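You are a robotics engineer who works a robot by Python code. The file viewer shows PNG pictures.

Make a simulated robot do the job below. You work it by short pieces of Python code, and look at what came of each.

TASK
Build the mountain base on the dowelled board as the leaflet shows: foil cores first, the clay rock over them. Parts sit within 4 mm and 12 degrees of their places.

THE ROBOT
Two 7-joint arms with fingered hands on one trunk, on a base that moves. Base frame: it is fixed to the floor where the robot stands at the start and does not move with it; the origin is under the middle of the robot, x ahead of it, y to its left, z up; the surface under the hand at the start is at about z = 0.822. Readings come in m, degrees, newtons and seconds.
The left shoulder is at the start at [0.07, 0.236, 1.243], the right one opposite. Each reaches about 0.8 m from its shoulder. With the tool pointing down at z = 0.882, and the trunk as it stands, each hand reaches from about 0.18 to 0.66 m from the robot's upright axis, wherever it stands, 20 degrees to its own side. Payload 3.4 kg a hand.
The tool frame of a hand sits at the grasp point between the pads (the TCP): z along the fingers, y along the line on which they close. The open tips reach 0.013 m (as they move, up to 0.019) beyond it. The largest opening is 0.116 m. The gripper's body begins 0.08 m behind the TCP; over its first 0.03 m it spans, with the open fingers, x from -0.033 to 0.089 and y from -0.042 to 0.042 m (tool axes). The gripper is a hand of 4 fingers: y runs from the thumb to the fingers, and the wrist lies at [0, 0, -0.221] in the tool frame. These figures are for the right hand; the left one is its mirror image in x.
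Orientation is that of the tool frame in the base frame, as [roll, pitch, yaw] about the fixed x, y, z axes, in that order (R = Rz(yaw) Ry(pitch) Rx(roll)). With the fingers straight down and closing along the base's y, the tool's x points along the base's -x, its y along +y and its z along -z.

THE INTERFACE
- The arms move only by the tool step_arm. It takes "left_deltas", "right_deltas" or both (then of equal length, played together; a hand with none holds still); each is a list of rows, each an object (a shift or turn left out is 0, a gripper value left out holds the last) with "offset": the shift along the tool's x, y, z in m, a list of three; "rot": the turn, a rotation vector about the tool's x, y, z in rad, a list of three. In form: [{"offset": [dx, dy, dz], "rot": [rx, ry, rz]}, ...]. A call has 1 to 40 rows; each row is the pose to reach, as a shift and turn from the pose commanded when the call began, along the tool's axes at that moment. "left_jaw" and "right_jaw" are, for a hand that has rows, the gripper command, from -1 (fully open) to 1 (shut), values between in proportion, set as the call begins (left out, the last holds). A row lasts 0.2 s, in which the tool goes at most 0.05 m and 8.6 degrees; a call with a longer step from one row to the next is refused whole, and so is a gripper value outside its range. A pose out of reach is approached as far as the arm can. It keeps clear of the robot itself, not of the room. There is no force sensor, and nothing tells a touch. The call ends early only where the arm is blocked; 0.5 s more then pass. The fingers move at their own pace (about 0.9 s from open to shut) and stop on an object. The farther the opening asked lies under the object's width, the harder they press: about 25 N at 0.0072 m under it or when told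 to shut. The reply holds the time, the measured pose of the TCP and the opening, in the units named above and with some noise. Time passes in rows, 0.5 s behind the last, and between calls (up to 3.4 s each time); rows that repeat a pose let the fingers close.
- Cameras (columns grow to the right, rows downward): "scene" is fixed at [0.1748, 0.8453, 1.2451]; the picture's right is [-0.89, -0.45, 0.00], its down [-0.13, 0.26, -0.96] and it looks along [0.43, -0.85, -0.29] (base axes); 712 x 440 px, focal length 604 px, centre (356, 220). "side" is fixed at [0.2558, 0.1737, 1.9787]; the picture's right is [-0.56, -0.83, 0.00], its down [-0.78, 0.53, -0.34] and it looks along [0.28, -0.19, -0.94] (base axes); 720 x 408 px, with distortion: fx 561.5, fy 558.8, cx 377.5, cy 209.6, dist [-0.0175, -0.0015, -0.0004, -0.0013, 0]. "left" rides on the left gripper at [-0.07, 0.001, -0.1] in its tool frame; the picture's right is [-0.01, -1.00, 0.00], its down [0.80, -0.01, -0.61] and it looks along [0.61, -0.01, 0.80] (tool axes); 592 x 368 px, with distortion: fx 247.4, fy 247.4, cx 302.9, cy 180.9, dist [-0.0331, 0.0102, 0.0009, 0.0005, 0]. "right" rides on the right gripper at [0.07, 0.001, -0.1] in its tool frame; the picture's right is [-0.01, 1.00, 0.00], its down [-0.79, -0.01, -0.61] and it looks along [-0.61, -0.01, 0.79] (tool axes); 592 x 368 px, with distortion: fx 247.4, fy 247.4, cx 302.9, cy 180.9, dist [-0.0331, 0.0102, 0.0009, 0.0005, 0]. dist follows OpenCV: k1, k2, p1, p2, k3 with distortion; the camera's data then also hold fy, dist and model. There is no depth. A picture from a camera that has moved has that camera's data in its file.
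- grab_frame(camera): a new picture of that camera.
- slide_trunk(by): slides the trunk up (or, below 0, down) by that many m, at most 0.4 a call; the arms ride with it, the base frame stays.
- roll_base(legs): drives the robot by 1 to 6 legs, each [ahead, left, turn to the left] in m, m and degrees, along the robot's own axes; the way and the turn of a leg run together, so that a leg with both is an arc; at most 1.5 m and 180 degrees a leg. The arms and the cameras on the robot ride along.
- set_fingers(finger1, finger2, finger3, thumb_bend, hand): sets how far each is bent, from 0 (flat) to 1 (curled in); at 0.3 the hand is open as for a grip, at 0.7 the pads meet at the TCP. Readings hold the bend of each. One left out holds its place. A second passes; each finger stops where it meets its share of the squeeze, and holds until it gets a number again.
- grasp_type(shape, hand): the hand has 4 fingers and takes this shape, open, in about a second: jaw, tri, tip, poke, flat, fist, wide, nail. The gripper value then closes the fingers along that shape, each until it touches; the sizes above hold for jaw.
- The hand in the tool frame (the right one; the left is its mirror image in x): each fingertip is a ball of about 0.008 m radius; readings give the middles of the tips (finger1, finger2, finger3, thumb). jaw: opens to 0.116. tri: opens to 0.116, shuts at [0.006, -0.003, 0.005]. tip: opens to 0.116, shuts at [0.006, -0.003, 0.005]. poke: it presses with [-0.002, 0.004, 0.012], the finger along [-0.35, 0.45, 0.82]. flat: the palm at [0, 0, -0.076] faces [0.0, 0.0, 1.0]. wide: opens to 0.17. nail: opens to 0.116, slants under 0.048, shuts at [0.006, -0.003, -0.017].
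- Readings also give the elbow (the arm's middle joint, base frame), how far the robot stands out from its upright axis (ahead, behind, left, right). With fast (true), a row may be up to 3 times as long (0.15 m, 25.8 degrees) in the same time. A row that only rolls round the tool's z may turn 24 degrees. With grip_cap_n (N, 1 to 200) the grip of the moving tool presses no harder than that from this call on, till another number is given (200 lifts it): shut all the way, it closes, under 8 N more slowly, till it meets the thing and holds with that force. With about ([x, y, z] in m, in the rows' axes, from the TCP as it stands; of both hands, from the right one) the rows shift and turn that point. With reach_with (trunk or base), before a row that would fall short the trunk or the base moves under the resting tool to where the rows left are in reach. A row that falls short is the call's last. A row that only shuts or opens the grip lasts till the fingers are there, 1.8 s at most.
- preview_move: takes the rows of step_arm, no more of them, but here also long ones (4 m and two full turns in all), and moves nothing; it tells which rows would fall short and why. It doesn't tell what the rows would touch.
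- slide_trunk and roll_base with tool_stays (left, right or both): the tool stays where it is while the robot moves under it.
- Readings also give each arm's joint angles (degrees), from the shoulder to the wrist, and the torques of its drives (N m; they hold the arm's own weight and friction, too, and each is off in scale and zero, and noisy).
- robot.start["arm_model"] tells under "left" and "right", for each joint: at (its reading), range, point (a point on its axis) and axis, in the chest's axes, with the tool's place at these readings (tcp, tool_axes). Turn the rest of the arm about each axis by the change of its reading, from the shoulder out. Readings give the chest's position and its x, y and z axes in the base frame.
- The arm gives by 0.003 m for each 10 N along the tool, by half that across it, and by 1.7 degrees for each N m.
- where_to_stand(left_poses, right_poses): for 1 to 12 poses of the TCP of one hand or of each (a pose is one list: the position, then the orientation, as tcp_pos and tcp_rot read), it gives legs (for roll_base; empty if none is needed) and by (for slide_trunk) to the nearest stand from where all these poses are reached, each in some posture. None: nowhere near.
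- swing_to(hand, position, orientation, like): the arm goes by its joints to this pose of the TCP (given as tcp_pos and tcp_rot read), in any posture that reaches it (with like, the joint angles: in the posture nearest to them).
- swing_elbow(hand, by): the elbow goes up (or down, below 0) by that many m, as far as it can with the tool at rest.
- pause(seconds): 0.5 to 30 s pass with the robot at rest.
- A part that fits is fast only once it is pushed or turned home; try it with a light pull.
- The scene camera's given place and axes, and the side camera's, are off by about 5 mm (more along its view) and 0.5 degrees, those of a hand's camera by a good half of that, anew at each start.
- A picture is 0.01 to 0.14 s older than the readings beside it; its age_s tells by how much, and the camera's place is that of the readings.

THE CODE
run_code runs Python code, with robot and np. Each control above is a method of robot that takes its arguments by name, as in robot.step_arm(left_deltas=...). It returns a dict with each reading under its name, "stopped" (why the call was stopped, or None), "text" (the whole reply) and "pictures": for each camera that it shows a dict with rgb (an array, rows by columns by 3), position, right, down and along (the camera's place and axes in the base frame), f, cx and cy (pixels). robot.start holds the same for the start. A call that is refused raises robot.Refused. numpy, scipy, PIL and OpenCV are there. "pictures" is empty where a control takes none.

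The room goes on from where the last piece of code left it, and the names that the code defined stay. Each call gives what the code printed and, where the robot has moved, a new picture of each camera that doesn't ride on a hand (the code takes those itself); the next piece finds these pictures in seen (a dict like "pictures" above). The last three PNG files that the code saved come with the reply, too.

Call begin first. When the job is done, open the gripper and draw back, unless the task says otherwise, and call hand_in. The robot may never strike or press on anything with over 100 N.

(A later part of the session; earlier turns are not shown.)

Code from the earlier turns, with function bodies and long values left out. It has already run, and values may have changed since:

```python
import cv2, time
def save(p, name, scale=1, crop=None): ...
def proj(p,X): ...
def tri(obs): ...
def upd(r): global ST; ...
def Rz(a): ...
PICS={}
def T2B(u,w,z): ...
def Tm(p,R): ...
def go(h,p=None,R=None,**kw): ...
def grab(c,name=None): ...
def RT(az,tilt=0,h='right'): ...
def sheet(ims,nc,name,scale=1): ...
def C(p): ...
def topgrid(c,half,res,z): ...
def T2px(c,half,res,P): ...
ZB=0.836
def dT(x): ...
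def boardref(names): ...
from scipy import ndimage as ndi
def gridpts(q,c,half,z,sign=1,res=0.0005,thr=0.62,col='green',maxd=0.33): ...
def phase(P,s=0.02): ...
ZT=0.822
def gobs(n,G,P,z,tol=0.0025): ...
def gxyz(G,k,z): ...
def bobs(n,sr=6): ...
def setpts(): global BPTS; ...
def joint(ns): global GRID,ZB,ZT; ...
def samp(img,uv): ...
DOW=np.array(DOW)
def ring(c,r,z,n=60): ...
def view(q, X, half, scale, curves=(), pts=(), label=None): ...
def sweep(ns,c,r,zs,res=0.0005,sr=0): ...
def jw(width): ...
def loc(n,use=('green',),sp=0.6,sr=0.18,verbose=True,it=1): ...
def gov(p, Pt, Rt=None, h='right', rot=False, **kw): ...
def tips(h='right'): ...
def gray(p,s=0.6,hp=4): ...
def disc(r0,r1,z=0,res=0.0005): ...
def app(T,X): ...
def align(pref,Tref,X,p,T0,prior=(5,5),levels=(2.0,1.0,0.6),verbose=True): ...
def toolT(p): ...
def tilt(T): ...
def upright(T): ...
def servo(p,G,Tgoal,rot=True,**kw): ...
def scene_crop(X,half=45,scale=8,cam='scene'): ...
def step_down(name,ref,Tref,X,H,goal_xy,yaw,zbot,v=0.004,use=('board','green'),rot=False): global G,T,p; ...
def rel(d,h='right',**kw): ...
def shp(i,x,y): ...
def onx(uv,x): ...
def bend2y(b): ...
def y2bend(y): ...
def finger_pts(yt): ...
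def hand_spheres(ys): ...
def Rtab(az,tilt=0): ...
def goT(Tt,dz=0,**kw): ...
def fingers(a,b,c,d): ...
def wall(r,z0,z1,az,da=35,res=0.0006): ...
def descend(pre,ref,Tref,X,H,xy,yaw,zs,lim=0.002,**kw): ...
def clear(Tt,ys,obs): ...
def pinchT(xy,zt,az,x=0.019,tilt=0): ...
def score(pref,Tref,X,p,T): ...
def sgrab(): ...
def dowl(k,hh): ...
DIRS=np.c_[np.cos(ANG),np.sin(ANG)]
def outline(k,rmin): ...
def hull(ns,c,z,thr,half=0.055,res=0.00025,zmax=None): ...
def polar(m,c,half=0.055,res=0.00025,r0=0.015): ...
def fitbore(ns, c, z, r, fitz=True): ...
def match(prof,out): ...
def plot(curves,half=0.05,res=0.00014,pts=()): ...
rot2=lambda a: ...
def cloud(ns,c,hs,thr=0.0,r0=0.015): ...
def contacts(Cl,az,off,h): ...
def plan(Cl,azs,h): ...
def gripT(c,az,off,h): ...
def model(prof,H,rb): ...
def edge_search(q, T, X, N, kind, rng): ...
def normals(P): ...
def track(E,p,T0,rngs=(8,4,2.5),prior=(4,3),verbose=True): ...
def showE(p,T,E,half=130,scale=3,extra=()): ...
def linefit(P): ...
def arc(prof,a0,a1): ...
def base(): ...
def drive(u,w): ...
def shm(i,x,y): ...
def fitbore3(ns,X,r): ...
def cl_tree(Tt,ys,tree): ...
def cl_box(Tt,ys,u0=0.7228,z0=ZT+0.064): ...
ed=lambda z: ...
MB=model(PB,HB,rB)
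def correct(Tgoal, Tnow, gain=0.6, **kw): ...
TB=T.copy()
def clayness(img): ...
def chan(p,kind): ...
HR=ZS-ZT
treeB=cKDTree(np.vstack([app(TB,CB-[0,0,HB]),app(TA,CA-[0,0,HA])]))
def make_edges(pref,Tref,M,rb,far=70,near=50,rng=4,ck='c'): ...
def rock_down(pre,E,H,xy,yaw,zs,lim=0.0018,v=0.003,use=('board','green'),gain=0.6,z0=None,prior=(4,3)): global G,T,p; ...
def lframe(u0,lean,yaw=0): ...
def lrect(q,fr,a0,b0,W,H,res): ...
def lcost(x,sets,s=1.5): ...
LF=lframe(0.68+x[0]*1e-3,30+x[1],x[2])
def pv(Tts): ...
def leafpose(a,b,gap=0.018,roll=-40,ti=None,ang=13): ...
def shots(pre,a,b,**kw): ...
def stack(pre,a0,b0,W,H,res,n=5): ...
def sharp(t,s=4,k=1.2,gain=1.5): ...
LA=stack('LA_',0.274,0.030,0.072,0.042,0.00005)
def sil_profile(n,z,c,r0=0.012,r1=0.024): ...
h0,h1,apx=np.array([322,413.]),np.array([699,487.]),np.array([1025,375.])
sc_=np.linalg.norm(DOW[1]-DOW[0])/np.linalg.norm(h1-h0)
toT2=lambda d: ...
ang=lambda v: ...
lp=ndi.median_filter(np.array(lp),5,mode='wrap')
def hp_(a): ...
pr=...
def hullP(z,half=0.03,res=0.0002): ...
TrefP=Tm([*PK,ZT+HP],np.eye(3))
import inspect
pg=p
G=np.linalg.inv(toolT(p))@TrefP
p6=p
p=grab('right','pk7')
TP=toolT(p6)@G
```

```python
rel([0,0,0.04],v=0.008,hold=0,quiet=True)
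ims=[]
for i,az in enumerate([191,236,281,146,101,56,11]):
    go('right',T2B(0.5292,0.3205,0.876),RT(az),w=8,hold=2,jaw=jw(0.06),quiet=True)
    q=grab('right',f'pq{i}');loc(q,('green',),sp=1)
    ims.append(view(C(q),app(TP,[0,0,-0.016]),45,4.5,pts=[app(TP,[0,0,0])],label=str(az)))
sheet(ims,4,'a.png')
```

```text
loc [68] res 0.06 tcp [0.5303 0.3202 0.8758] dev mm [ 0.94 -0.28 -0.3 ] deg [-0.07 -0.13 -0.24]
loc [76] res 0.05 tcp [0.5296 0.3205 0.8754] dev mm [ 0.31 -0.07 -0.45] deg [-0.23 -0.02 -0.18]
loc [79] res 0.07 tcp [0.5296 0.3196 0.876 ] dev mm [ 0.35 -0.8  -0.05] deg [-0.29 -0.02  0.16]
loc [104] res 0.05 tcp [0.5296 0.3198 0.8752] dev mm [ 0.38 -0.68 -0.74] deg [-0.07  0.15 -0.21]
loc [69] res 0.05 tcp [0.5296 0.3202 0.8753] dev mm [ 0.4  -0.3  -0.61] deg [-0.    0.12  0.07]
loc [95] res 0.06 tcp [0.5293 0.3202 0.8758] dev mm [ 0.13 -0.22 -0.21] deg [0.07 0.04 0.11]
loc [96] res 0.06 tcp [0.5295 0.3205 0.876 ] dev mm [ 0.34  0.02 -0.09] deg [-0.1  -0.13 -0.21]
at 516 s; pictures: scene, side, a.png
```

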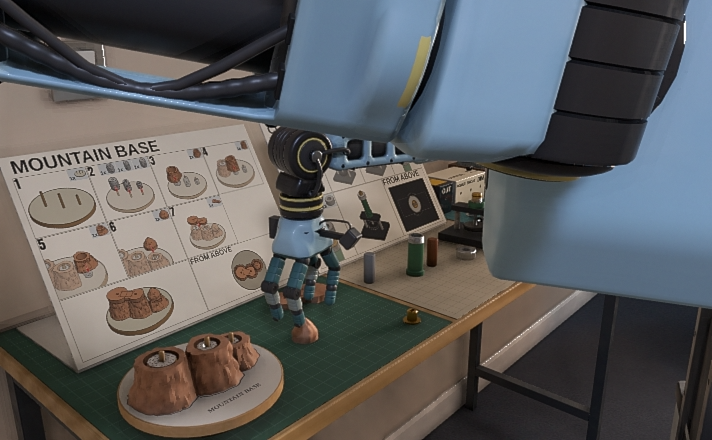

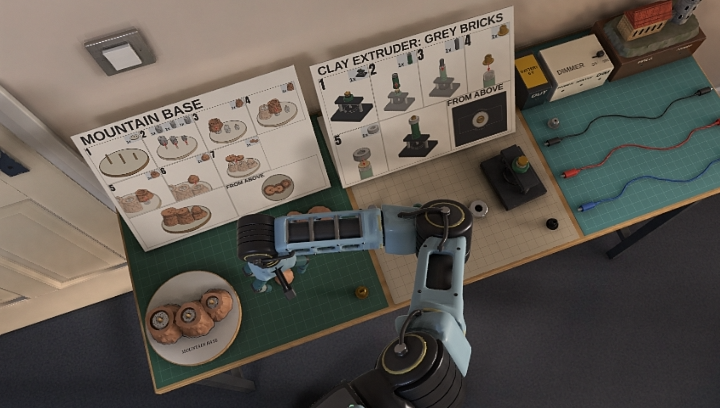

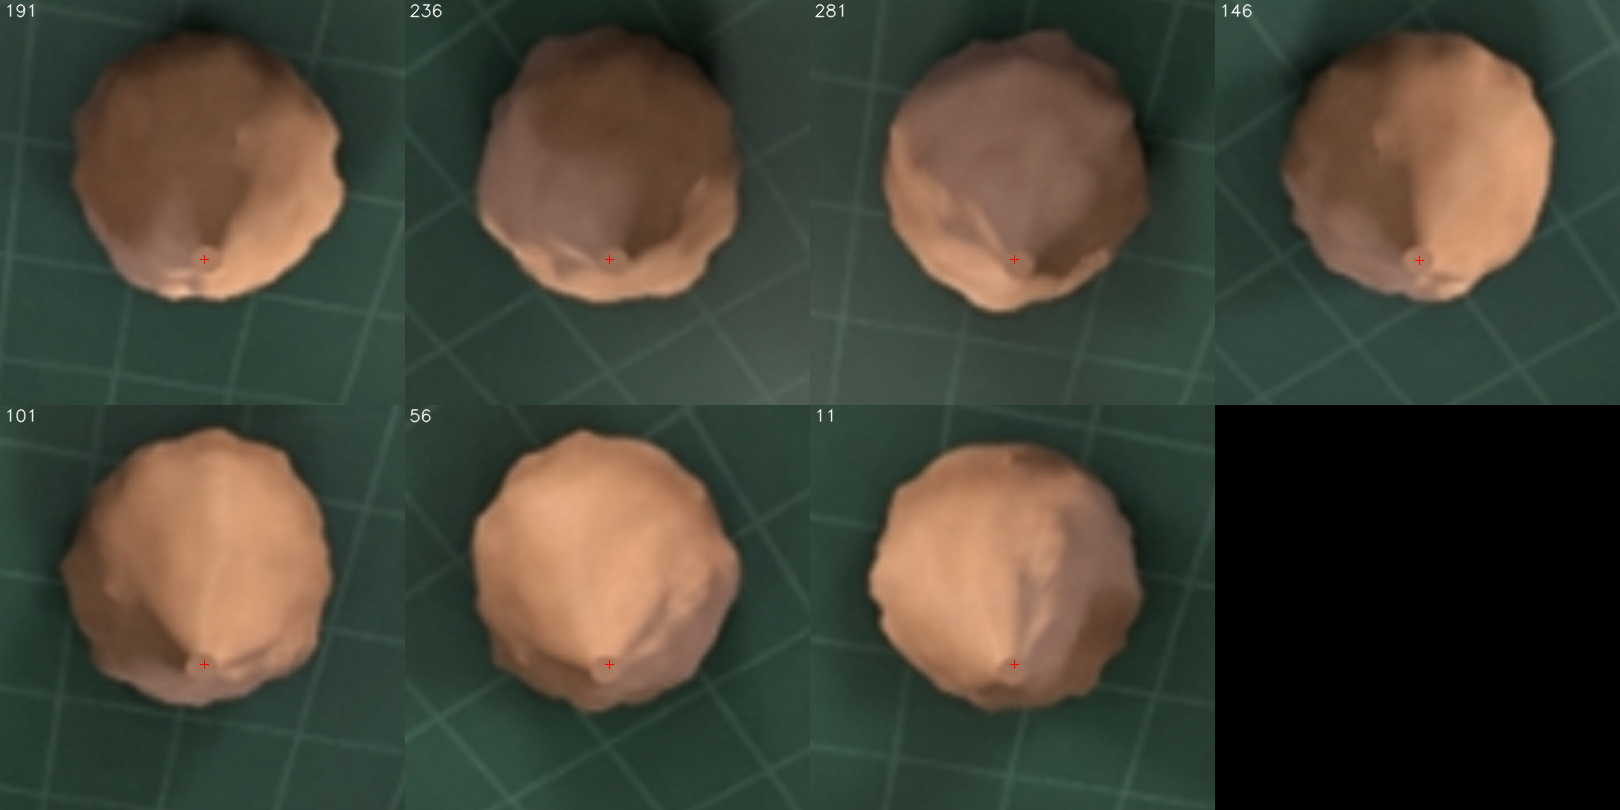

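```python
ns=[f'pq{i}' for i in range(7)]
offs={0:(0,0),1:(4,0),2:(5,3),3:(-1,0),4:(-3,2),5:(-4,5),6:(-2,7)}
obs=[(C(ns[i]),proj(C(ns[i]),app(TP,[0,0,0]))+np.array(offs[i])/4.5) for i in range(7)]
X,res=tri(obs);print(X,X[2]-ZT,res)
ims=[view(C(n),X,14,14,curves=[ring(X[:2],0.0016,X[2])]) for n in ns];sheet(ims,4,'a.png')
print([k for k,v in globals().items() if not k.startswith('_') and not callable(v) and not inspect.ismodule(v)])
print(list(PICS))
```

```text
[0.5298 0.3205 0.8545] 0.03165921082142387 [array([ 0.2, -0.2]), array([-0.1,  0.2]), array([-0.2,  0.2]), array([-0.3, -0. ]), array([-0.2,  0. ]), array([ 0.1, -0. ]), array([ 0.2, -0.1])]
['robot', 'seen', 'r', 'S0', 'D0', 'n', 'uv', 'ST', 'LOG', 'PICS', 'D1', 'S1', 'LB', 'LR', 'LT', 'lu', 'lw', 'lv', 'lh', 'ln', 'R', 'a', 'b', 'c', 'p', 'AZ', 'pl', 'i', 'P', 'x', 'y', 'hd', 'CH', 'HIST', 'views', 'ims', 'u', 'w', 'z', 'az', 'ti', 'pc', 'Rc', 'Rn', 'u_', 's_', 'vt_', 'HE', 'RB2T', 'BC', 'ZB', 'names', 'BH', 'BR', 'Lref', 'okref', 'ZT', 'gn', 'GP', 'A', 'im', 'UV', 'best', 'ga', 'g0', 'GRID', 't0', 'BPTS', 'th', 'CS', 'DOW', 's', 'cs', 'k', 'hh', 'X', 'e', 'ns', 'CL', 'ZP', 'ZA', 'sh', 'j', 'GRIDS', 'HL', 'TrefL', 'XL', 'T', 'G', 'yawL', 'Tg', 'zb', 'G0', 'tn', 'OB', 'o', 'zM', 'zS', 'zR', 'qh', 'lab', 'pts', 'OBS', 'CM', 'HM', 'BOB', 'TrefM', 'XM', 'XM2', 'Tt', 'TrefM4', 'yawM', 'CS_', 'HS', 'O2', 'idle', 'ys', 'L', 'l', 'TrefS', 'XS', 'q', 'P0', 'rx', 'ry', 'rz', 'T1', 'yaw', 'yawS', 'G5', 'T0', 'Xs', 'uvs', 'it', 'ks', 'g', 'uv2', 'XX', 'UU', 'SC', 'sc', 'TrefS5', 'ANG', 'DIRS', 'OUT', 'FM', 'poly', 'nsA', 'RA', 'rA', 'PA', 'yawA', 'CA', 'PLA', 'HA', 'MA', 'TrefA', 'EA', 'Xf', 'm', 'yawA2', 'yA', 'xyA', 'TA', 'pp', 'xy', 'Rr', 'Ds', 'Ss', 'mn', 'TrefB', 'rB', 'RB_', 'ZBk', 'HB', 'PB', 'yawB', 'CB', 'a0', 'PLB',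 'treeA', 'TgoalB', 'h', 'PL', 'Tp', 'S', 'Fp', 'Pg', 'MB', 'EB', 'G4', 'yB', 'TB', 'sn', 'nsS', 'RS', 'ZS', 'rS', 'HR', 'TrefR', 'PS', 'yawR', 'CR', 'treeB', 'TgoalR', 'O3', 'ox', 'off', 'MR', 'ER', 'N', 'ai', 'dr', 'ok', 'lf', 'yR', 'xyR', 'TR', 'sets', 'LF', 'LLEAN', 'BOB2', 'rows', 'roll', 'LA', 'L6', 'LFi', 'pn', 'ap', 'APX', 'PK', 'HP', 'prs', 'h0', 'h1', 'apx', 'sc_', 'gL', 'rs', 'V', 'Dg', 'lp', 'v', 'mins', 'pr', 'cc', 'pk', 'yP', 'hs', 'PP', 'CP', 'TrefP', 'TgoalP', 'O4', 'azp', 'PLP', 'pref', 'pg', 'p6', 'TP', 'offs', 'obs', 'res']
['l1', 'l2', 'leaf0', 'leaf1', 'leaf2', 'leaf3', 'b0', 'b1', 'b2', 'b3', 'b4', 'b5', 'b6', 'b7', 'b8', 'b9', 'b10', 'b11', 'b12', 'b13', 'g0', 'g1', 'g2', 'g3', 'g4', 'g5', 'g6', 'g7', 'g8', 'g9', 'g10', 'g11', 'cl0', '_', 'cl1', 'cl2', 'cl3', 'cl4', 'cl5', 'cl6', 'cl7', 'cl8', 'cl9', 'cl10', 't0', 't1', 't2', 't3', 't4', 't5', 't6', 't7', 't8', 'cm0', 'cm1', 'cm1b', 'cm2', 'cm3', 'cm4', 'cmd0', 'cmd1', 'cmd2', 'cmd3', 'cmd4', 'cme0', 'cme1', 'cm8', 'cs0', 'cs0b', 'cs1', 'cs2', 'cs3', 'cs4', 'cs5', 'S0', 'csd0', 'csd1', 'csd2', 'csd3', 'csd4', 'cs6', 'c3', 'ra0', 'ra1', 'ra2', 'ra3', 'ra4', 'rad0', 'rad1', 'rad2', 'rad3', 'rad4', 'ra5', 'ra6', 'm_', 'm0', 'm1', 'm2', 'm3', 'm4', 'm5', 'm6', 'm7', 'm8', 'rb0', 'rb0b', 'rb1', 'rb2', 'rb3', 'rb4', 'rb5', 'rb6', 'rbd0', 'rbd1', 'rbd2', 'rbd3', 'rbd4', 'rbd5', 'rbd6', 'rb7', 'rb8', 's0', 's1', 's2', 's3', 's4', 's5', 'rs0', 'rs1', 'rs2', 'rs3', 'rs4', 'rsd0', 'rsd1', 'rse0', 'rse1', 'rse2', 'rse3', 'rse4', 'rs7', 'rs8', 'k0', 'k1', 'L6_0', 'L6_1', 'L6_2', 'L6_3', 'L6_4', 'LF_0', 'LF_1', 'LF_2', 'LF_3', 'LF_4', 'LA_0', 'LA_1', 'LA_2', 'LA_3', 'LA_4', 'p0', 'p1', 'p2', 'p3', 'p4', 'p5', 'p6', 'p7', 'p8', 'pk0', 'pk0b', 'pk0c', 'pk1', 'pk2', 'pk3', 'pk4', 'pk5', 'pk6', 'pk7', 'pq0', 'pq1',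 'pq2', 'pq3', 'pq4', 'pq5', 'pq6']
at 516 s; pictures: a.png
```

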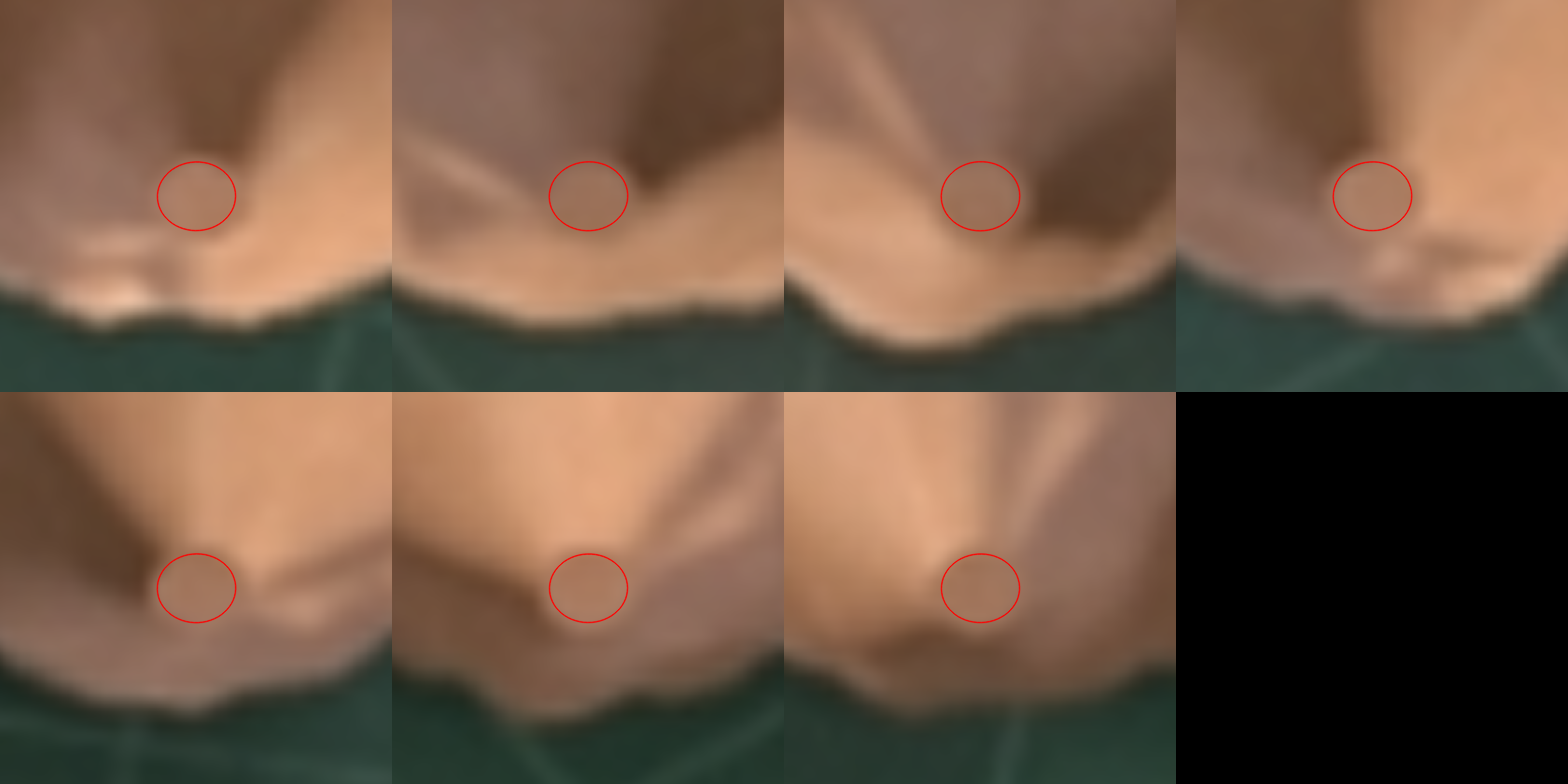

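```python
PK2=X[:2].copy();HP=0.0318
for k in ['lp','pr','LA','L6','LFi','gL','apx','sc_','cc','pk','hs','LF']:
    v=globals()[k];print(k,type(v),getattr(v,'shape',None), v if np.size(v)<8 and not isinstance(v,dict) else '')
def redness(rgb):
    f=rgb.astype(np.float32);return cv2.GaussianBlur((f[...,0]-f[...,1]),(0,0),0.4)
def hull2(ns,c,z,thr=8,half=0.03,res=0.0002):
    X=topgrid(c,half,res,z);M=[]
    for n in ns:
        q=C(n);uv=proj(q,X.reshape(-1,3)).reshape(X.shape[:2]+(2,))
        M.append(samp(redness(q['rgb']),uv))
    return np.min(M,0)
def polar2(V,c,thr=5,half=0.03,res=0.0002):
    rs=np.arange(0.0,0.028,0.00005);W=samp(V.astype(np.float32),T2px(c,half,res,c+rs[None,:,None]*DIRS[:,None,:]))
    return rs[np.argmax(W<thr,1)]
hs2=np.arange(0,0.0321,0.001)
PP2=np.array([polar2(hull2(ns,PK2,ZT+h),PK2) for h in hs2])
print(np.round(PP2.mean(1)*1e3,1))
prN=PP2.max(0)
def hpf(r): 
    return ndi.gaussian_filter1d(r,1.5,mode='wrap')-ndi.gaussian_filter1d(r,25,mode='wrap')
def ccor(a,b):
    a=(a-a.mean())/a.std();b=(b-b.mean())/b.std();return np.array([(np.roll(a,k)*b).mean() for k in range(360)])
for name,ref in [('old',pr),('leaf',lp)]:
    for nm,f in [('raw',lambda r:r),('hp',hpf)]:
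        c_=ccor(f(prN),f(ref));ks=[k for k in range(360) if c_[k]>c_[k-1] and c_[k]>=c_[(k+1)%360]];ks.sort(key=lambda k:-c_[k])
        print(name,nm,[(k,round(c_[k],2)) for k in ks[:4]])
```

```text
lp <class 'numpy.ndarray'> (360,) 
pr <class 'numpy.ndarray'> (360,) 
LA <class 'numpy.ndarray'> (840, 1439, 3) 
L6 <class 'numpy.ndarray'> (1040, 719, 3) 
LFi <class 'numpy.ndarray'> (1040, 719, 3) 
gL <class 'numpy.ndarray'> (840, 1439) 
apx <class 'numpy.ndarray'> (2,) [1025.  375.]
sc_ <class 'numpy.float64'> () 0.00013913042937927221
cc <class 'numpy.ndarray'> (360,) 
pk <class 'list'> None [np.int64(155), np.int64(300), np.int64(4), np.int64(59)]
hs <class 'numpy.ndarray'> (31,) 
LF <class 'tuple'> None 
[18.9 19.1 19.2 19.3 19.4 19.4 19.4 19.3 19.3 19.1 18.9 18.6 18.1 17.6 17.1 16.5 15.9 15.3 14.7 14.1 13.5 12.9 12.3 11.7 11.1 10.5  9.9  9.3  8.7  8.   7.4
  6.8  6.2]
old raw [(8, np.float64(0.89)), (224, np.float64(-0.25)), (158, np.float64(-0.5))]
old hp [(8, np.float64(0.75)), (221, np.float64(0.4)), (97, np.float64(0.26)), (159, np.float64(0.23))]
leaf raw [(13, np.float64(0.51)), (162, np.float64(0.24)), (80, np.float64(0.24)), (46, np.float64(0.24))]
leaf hp [(163, np.float64(0.72)), (11, np.float64(0.36)), (306, np.float64(0.3)), (83, np.float64(0.21))]
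at 516 s; pictures: none, as the robot has not moved
```

```python
import io
print(type(LF),[getattr(x,'shape',x) for x in LF] )
W=1200;Hh=420;im=np.full((Hh,W,3),255,np.uint8)
def pl_(y,col,s=60,y0=210):
    cv2.polylines(im,[np.int32(np.c_[np.arange(360)*W/360,y0-s*y*1e3])],False,col,2,cv2.LINE_AA)
print(lp.mean(),pr.mean(),prN.mean())
pl_(lp-lp.mean(),(0,0,0));pl_(np.roll(prN,163)-prN.mean(),(255,0,0));pl_(np.roll(pr,155)-pr.mean(),(0,0,255))
save(im,'a.png')
crop=LA[int(apx[1])-230:int(apx[1])+230,int(apx[0])-230:int(apx[0])+230].copy()
crop=np.clip((crop.astype(np.float32)-20)*1.6,0,255).astype(np.uint8)
big=cv2.resize(crop,None,fx=1.7,fy=1.7,interpolation=cv2.INTER_CUBIC);b2=big.copy()
r_=np.roll(prN,163)/sc_*1.7
pts_=np.c_[391-r_*DIRS[:,1],391-r_*DIRS[:,0]]
cv2.polylines(b2,[np.int32(pts_*16)],True,(0,255,255),1,cv2.LINE_AA,4)
save(np.hstack([big,b2]),'b.png');save(np.clip(LA,0,255).astype(np.uint8),'c.png')
```

```text
<class 'tuple'> [(3,), (3,), (3,), (3,)]
0.019147916666666643 0.018570694444444404 0.01954138888888889
at 516 s; pictures: a.png, b.png, c.png
```

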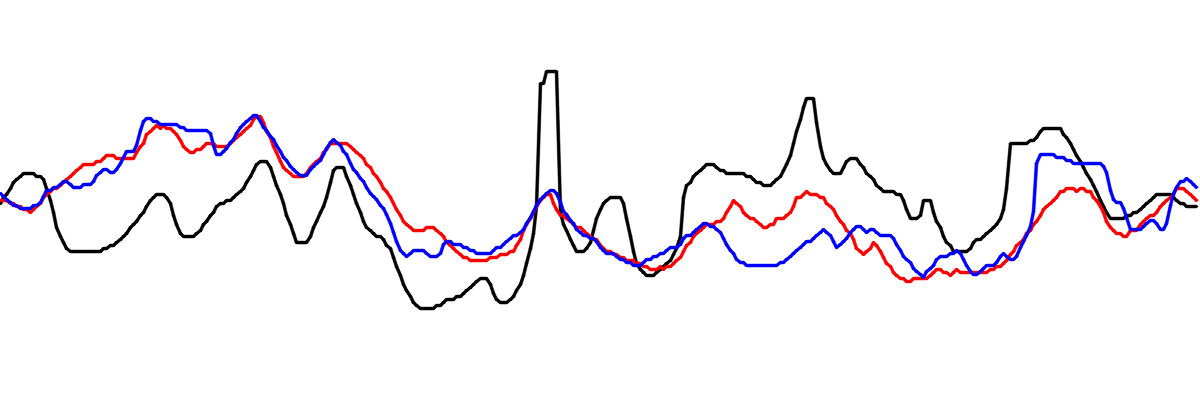

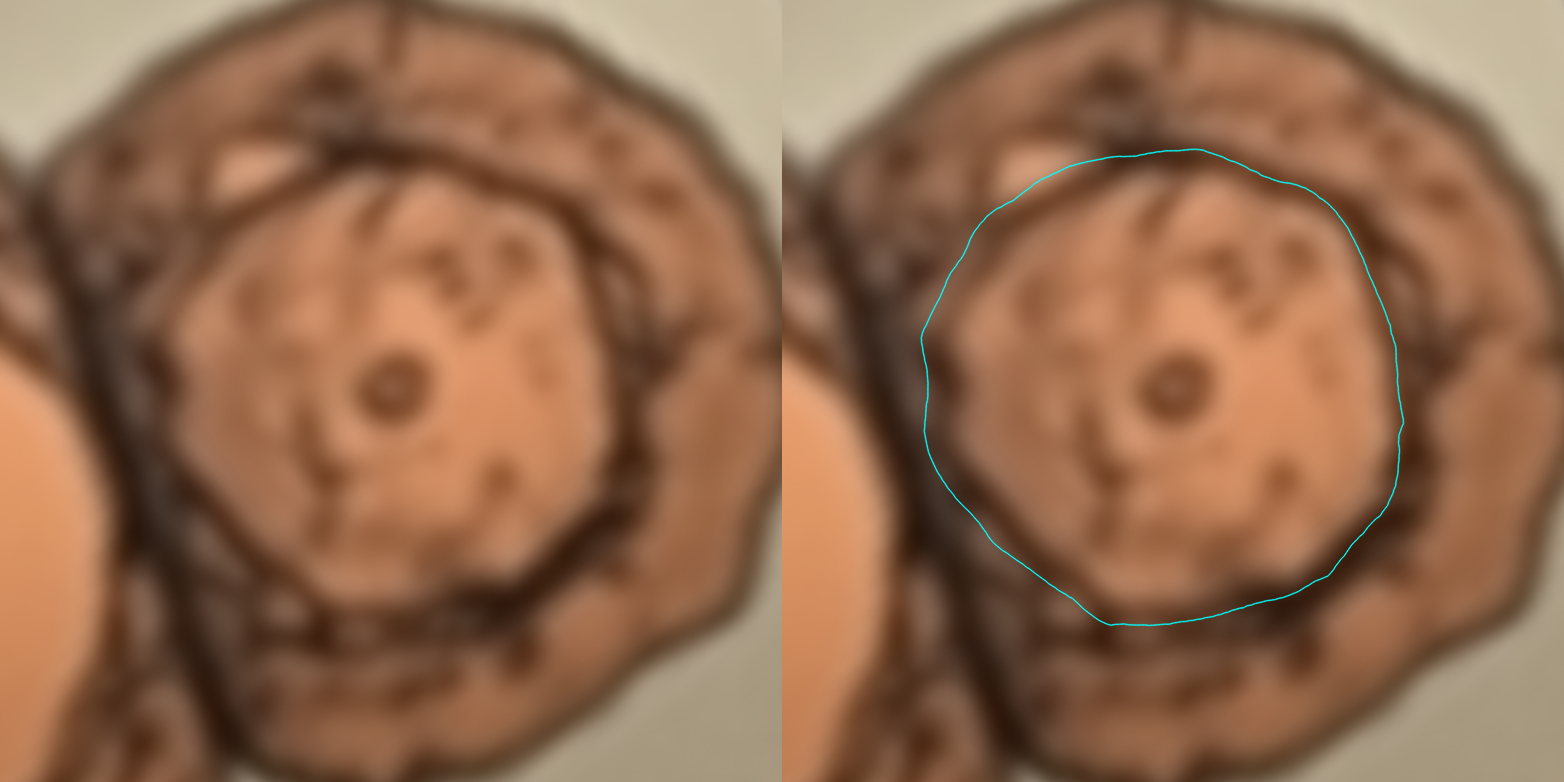

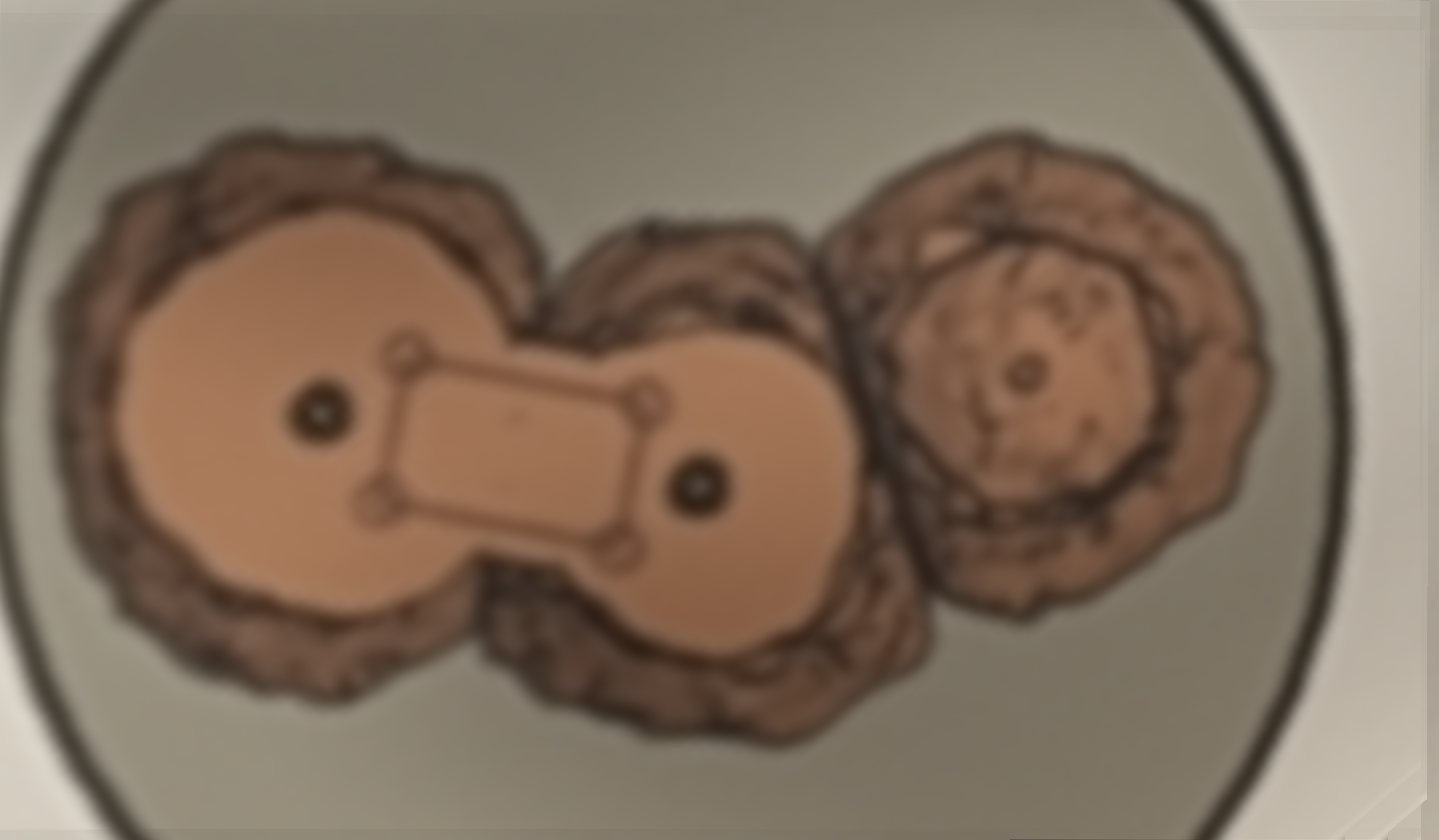

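```python
yP=163.0
TrefP=Tm([*PK2,ZT+HP],np.eye(3));TgoalP=Tm([*DOW[2],ZB+HR+HP],Rz(yP))
CP2=np.vstack([np.c_[(PP2[i]-0.0008)[:,None]*DIRS,np.full(360,h)] for i,h in enumerate(hs2)])
for azf in [109,199,270,275,280,285,289,294]:
    out=[]
    for ox in [0,-0.002]:
        Tp=gripT(PK2,azf-yP,np.array([ox,0]),0.0100);Tf=TgoalP@np.linalg.inv(TrefP)@Tp
        out.append([cl_tree(Tf,[y]*4,treeB) for y in(0.0155,0.021,0.026)])
    c=contacts(CP2,azf-yP,np.array([0,0]),0.0100)
    print(azf,out,np.round(c[:,0]*1e3,1),np.round(c[:,3],2))
```

```text
109 [[np.float64(-1.7), np.float64(1.4), np.float64(3.1)], [np.float64(-3.5), np.float64(-0.4), np.float64(1.4)]] [17.1 17.7 20.3 18.7] [-0.25 -0.13 -0.12 -0.12]
199 [[np.float64(-2.2), np.float64(-5.3), np.float64(-7.5)], [np.float64(-3.5), np.float64(-6.0), np.float64(-7.7)]] [18.5 17.3 18.3 20.2] [-0.13 -0.25 -0.12 -0.12]
270 [[np.float64(-6.5), np.float64(-6.5), np.float64(-6.0)], [np.float64(-4.6), np.float64(-4.6), np.float64(-4.3)]] [19.2 18.9 17.1 17.5] [-0.13 -0.13 -0.25 -0.12]
275 [[np.float64(-5.1), np.float64(-4.5), np.float64(-4.0)], [np.float64(-3.1), np.float64(-2.6), np.float64(-2.1)]] [19.4 19.2 17.5 17.6] [-0.25 -0.13 -0.12 -0.12]
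280 [[np.float64(-3.7), np.float64(-2.5), np.float64(-1.6)], [np.float64(-1.8), np.float64(-0.6), np.float64(0.3)]] [19.7 19.2 17.6 17.4] [-0.25 -0.13 -0.25 -0.12]
285 [[np.float64(-2.1), np.float64(-0.4), np.float64(1.0)], [np.float64(-0.2), np.float64(1.5), np.float64(2.8)]] [20.1 19.  17.1 17.2] [-0.13 -0.13 -0.25 -0.12]
289 [[np.float64(-1.7), np.float64(1.4), np.float64(3.1)], [np.float64(0.0), np.float64(3.0), np.float64(4.9)]] [20.3 18.7 17.1 17.7] [-0.13 -0.13 -0.25 -0.12]
294 [[np.float64(-3.5), np.float64(-1.0), np.float64(0.9)], [np.float64(-1.6), np.float64(0.7), np.float64(2.7)]] [20.2 18.1 17.2 18.8] [-0.13 -0.13  0.   -0.12]
at 516 s; pictures: none, as the robot has not moved
```

```python
D=treeB.data;d=D[:,:2]-np.array(DOW[1][:2]);ang=np.degrees(np.arctan2(d[:,1],d[:,0]))%360;rr=np.hypot(*d.T)
for a_ in [255,262,269,279,289,299,309,316,323]:
    row=[]
    for h in [0.028,0.032,0.036,0.040,0.044,0.046]:
        m=(np.abs(ang-a_)<1.5)&(np.abs(D[:,2]-ZB-h)<0.0011)&(rr<0.04)
        row.append(round(rr[m].max()*1e3,1) if m.any() else None)
    print(a_,[float(x) if x else x for x in row])
Mt=app(TB,MB[0]);d=Mt[:,:2]-np.array(DOW[1][:2]);a2=np.degrees(np.arctan2(d[:,1],d[:,0]))%360
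print('top',[(a_,round(float(np.hypot(*d[np.argmin(np.abs(a2-a_))]))*1e3,1)) for a_ in range(255,330,7)])
for azf in [285,287,289,291]:
  for ox in [0,-0.001,-0.002,-0.003]:
    yn=np.sqrt(0.0244**2-(0.019+ox)**2);yf=np.sqrt(0.0244**2-(0.019-ox)**2)
    Tp=gripT(PK2,azf-yP,np.array([ox,0]),0.0102);Tf=TgoalP@np.linalg.inv(TrefP)@Tp
    print(azf,ox,round(yn*1e3,1),round(yf*1e3,1),[float(cl_tree(Tm(Tf[:3,3]+[0,0,dz],Tf[:3,:3]),[yn,yf,yf,yn],treeB)) for dz in(0,0.002,0.004,0.006,0.008)])
```

```text
255 [27.9, 27.1, 26.1, 25.4, 25.2, None]
262 [26.9, 26.2, 25.7, 25.2, 24.4, None]
269 [26.7, 26.1, 25.3, 24.3, 23.6, None]
279 [26.2, 25.8, 25.3, 25.0, 24.2, None]
289 [25.9, 25.4, 25.1, 24.9, 24.5, 24.2]
299 [26.6, 26.2, 25.9, 25.2, 23.9, 23.4]
309 [27.6, 27.1, 26.5, 25.9, 25.2, 24.7]
316 [28.5, 27.9, 27.3, 26.7, 26.1, 25.7]
323 [28.5, 27.6, 27.0, 26.4, 25.9, 25.6]
top [(255, 25.2), (262, 24.2), (269, 23.4), (276, 23.7), (283, 24.4), (290, 24.2), (297, 23.6), (304, 23.7), (311, 25.2), (318, 25.9), (325, 25.3)]
285 0 15.3 15.3 [-2.1, -1.8, -1.5, -1.2, -0.8]
285 -0.001 16.5 14.0 [-0.8, -0.6, -0.3, -0.0, 0.4]
285 -0.002 17.5 12.4 [0.4, 0.6, 0.9, 1.2, 1.5]
285 -0.003 18.4 10.6 [1.7, 1.9, 2.2, 2.4, 2.7]
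287 0 15.3 15.3 [-1.4, -1.1, -0.8, -0.6, -0.2]
287 -0.001 16.5 14.0 [-0.1, 0.1, 0.4, 0.7, 1.1]
287 -0.002 17.5 12.4 [1.2, 1.4, 1.7, 1.9, 2.3]
287 -0.003 18.4 10.6 [2.5, 2.7, 3.0, 3.2, 3.4]
289 0 15.3 15.3 [-1.8, -1.5, -1.2, -1.0, -0.7]
289 -0.001 16.5 14.0 [-0.4, -0.2, 0.2, 0.4, 0.7]
289 -0.002 17.5 12.4 [0.9, 1.1, 1.5, 1.7, 2.0]
289 -0.003 18.4 10.6 [2.2, 2.4, 2.8, 3.0, 3.3]
291 0 15.3 15.3 [-2.5, -2.2, -1.9, -1.7, -1.4]
291 -0.001 16.5 14.0 [-1.2, -1.0, -0.6, -0.4, -0.1]
291 -0.002 17.5 12.4 [0.1, 0.3, 0.7, 0.9, 1.2]
291 -0.003 18.4 10.6 [1.4, 1.6, 2.0, 2.2, 2.5]
at 516 s; pictures: none, as the robot has not moved
```

```python
Tg=gripT(PK2,124,np.array([-0.0025,0]),0.0102)
print(contacts(CP2,124,np.array([-0.0025,0]),0.0102))
goT(Tg,0.036,w=8,hold=1,jaw=jw(0.04))
goT(Tg,0.015,v=0.006,hold=2)
p=grab('right','pr0');loc(p,('green',),sp=1)
gov(p,Tg[:3,3],None,v=0.004,hold=2)
p=grab('right','pr1');loc(p,('green',),sp=1);tips()
print('err mm',np.round((p['Tt'][:3,3]-Tg[:3,3])*1e3,2))
save(view(C(p),app(TrefP,[0,0,-0.016]),90,5,curves=[ring(PK2,0.0017,ZT+HP)]),'a.png')
```

```text
[[ 0.0218  0.5128  0.8133 -0.275 ]
 [ 0.0163 -0.7808  0.6066 -0.15  ]
 [ 0.0141 -0.7606 -0.6487 -0.025 ]
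 [ 0.021   0.7074 -0.6907 -0.15  ]]
right T [0.5283 0.3223 0.8739] meas-cmd mm [-0.  -0.3 -0.1] deg [-0.  -0.3  0.1] w 0.0412 q [53.9, 51.1, -75.0, 112.3, -116.0, 85.4, 44.4] t 519.8
right T [0.5285 0.3216 0.8519] meas-cmd mm [ 0.1 -0.9 -1. ] deg [ 0.  -0.2 -0.2] w 0.0412 q [52.1, 50.2, -76.2, 110.0, -118.1, 82.9, 43.9] t 521.1
loc [95] res 0.07 tcp [0.5289 0.322  0.8528] dev mm [ 0.44 -0.54 -0.13] deg [ 0.11 -0.21 -0.15]
right T [0.5277 0.3241 0.8375] meas-cmd mm [-0.4  0.9 -0.5] deg [ 0.1 -0.3 -0.2] w 0.0412 q [50.9, 49.3, -77.0, 108.2, -119.6, 81.2, 43.7] t 522.4
loc [89] res 0.05 tcp [0.5278 0.3233 0.8376] dev mm [-0.18  0.05 -0.37] deg [ 0.09 -0.22 -0.14]
0.0412 [0.56, 0.56, 0.56, 0.56] [[19.8, 27.8, 4.2], [-19.0, 27.5, 3.7], [-18.5, -28.2, 4.5], [18.9, -28.3, 4.4]]
err mm [-0.56  0.66 -0.34]
at 522 s; pictures: scene, side, a.png
```

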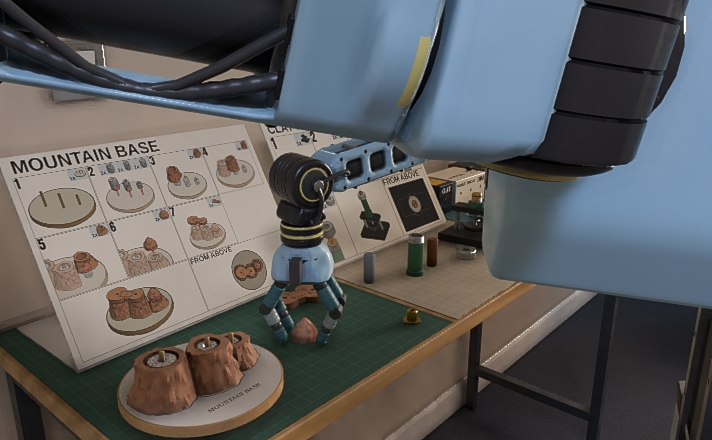

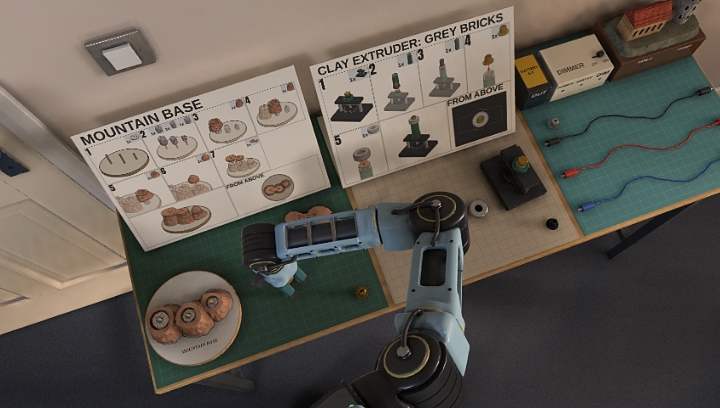

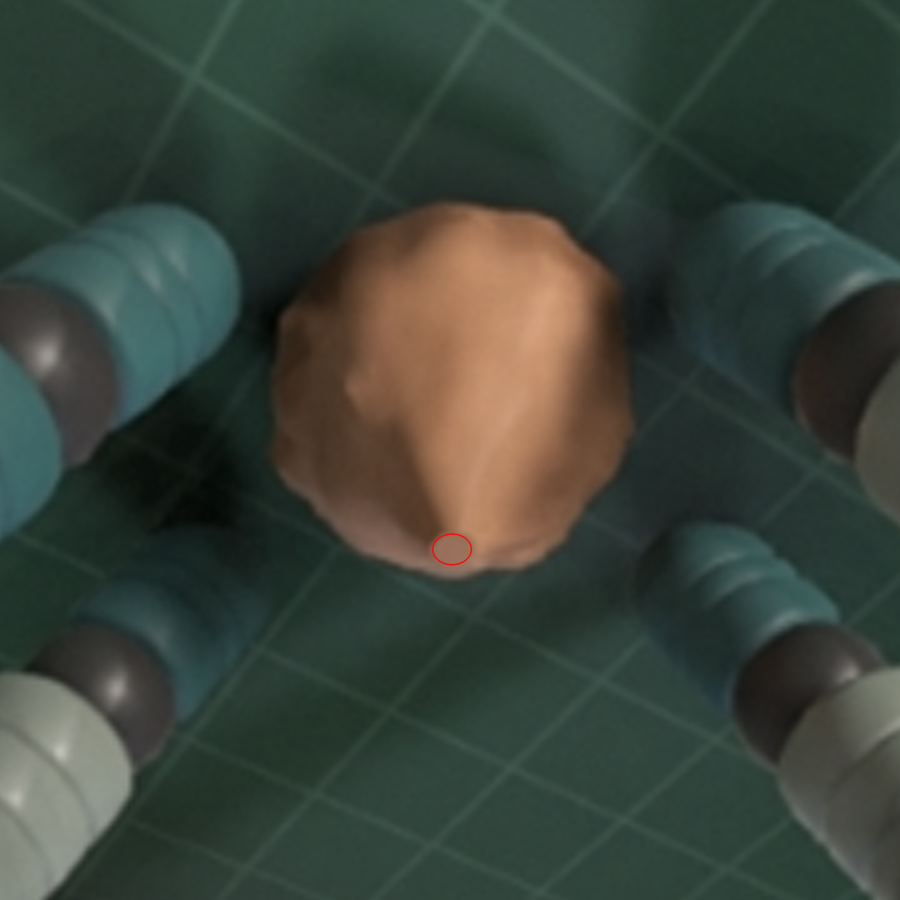

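```python
rel([0.0004,-0.0005,0.0002],hold=2,quiet=True)
p=grab('right','pr1');loc(p,('green',),sp=1);pref=p
print('peak in tool mm',np.round((np.linalg.inv(toolT(p))@TrefP)[:3,3]*1e3,1))
fingers(0.603,0.645,0.652,0.605)
upd(robot.pause(seconds=1.0));tips()
p=grab('right','pr2');loc(p,('green',),sp=1)
sheet([view(C(q),app(TrefP,[0,0,-0.016]),70,5,curves=[ring(PK2,0.0017,ZT+HP)]) for q in(pref,p)],2,'a.png')
```

```text
loc [89] res 0.07 tcp [0.5286 0.3235 0.8381] dev mm [ 0.24  0.8  -0.15] deg [ 0.08 -0.19 -0.13]
peak in tool mm [  3.2   0.7 -16.5]
0.03 [0.6, 0.63, 0.62, 0.6] [[18.2, 23.1, 5.1], [-18.9, 18.5, 5.3], [-19.1, -18.4, 4.9], [18.9, -23.6, 4.6]]
0.03 [0.6, 0.64, 0.65, 0.6] [[18.2, 23.1, 5.1], [-19.2, 16.7, 5.2], [-19.3, -14.7, 3.7], [18.9, -23.6, 4.6]]
loc [92] res 0.06 tcp [0.5286 0.3236 0.8381] dev mm [ 0.23  0.87 -0.12] deg [ 0.09 -0.21 -0.12]
at 526 s; pictures: scene, side, a.png
```

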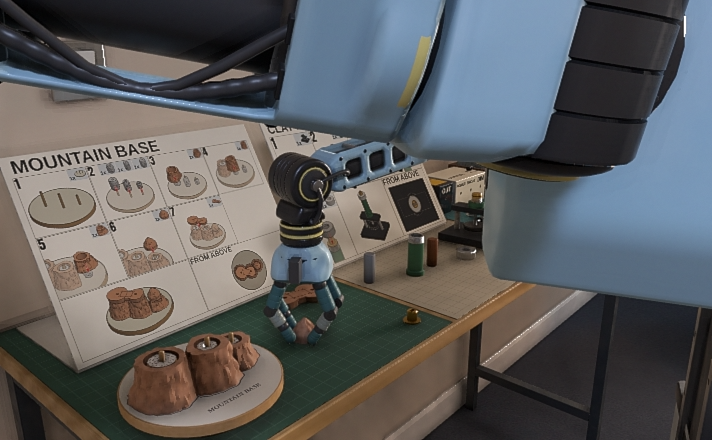

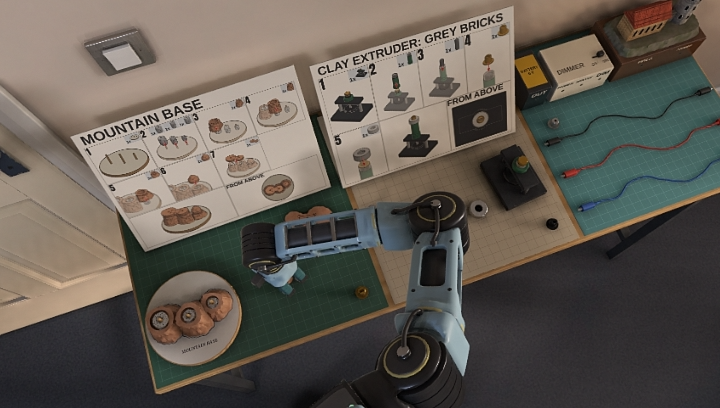

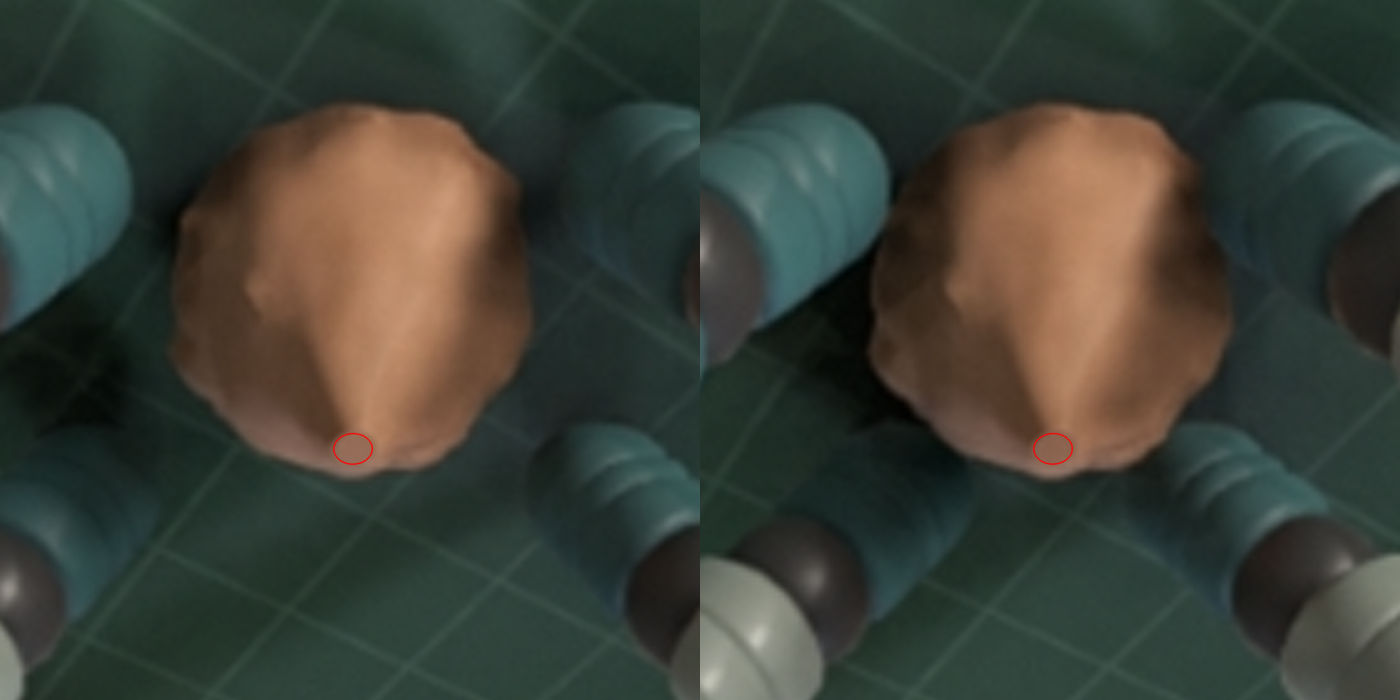

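```python
fingers(0.640,0.683,0.690,0.644)
upd(robot.pause(seconds=1.5));tips()
p=grab('right','pr3');loc(p,('green',),sp=1)
sheet([view(C(q),app(TrefP,[0,0,-0.016]),70,5,curves=[ring(PK2,0.0017,ZT+HP)]) for q in(pref,p)],2,'a.png')
```

```text
0.0225 [0.61, 0.65, 0.67, 0.65] [[19.0, 21.1, 6.0], [-19.0, 16.3, 4.2], [-19.4, -12.7, 4.9], [18.3, -17.7, 4.3]]
0.022 [0.61, 0.64, 0.67, 0.65] [[19.6, 20.9, 4.5], [-19.4, 16.4, 5.4], [-19.4, -12.7, 4.9], [17.6, -16.0, 4.7]]
loc [91] res 0.06 tcp [0.5286 0.3236 0.8385] dev mm [0.22 0.91 0.25] deg [ 0.08 -0.17 -0.12]
at 528 s; pictures: scene, side, a.png
```

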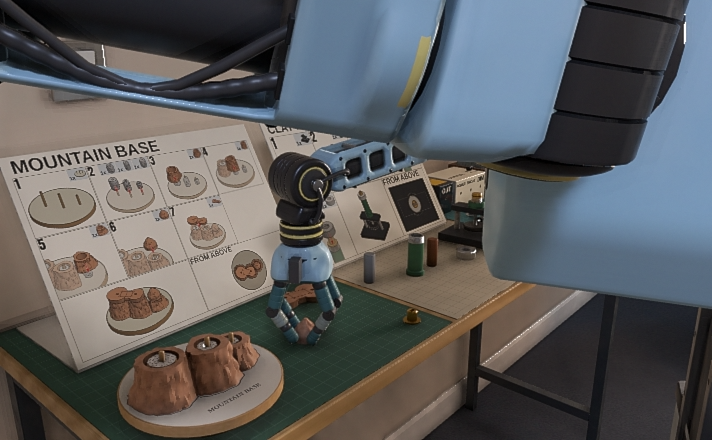

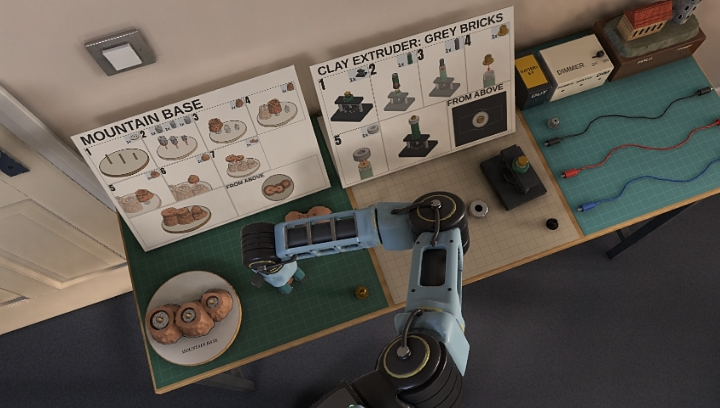

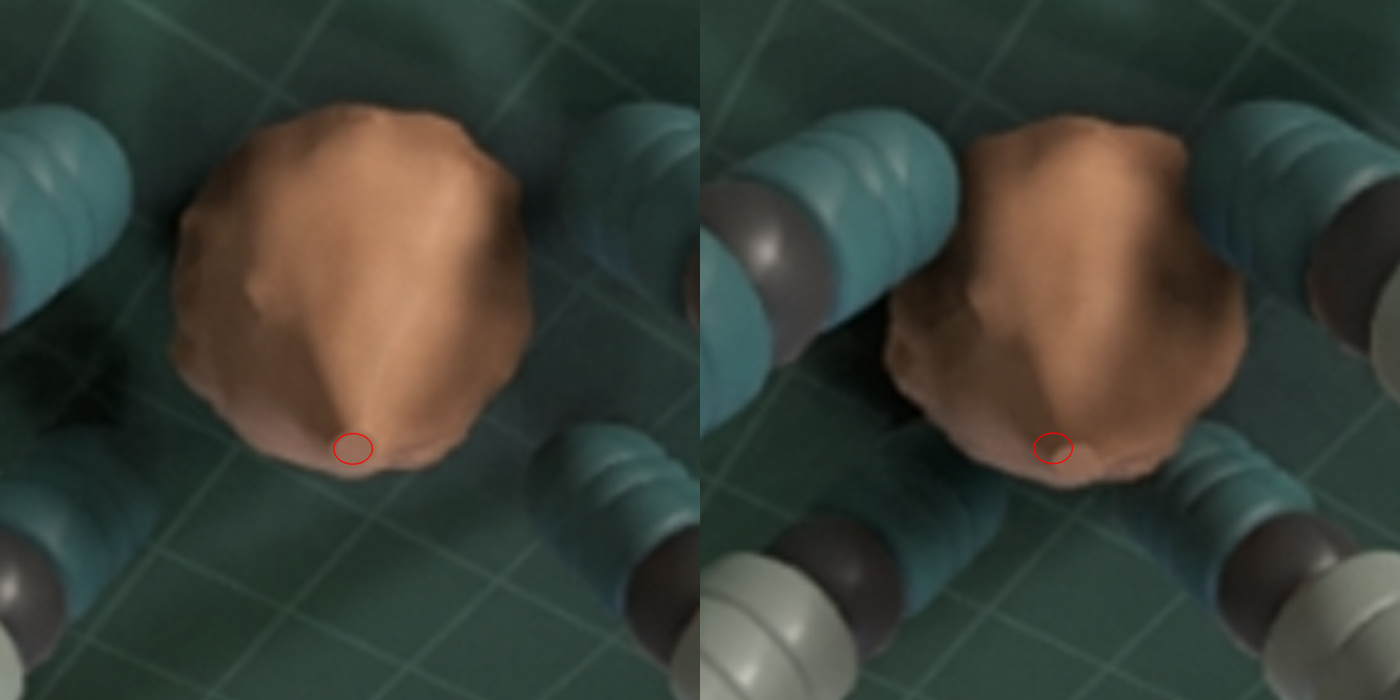

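```python
go('right',None,None,jaw=1,hold=8,grip_cap_n=7);tips()
p=grab('right','pr4');loc(p,('green',),sp=1)
sheet([view(C(q),app(TrefP,[0,0,-0.016]),70,5,curves=[ring(PK2,0.0017,ZT+HP)]) for q in(pref,p)],2,'a.png')
```

```text
right T [0.529  0.3234 0.8385] meas-cmd mm [0.5 0.7 0.3] deg [ 0.1 -0.2 -0.2] w 0.014 q [51.0, 49.2, -77.0, 108.1, -119.5, 81.3, 43.7] t 530.2
0.014 [0.61, 0.67, 0.7, 0.64] [[18.9, 20.2, 5.2], [-18.9, 12.4, 4.1], [-19.0, -8.3, 4.0], [19.6, -14.9, 3.4]]
loc [89] res 0.06 tcp [0.5286 0.3236 0.838 ] dev mm [ 0.18  0.88 -0.19] deg [ 0.08 -0.18 -0.1 ]
at 530 s; pictures: scene, side, a.png
```

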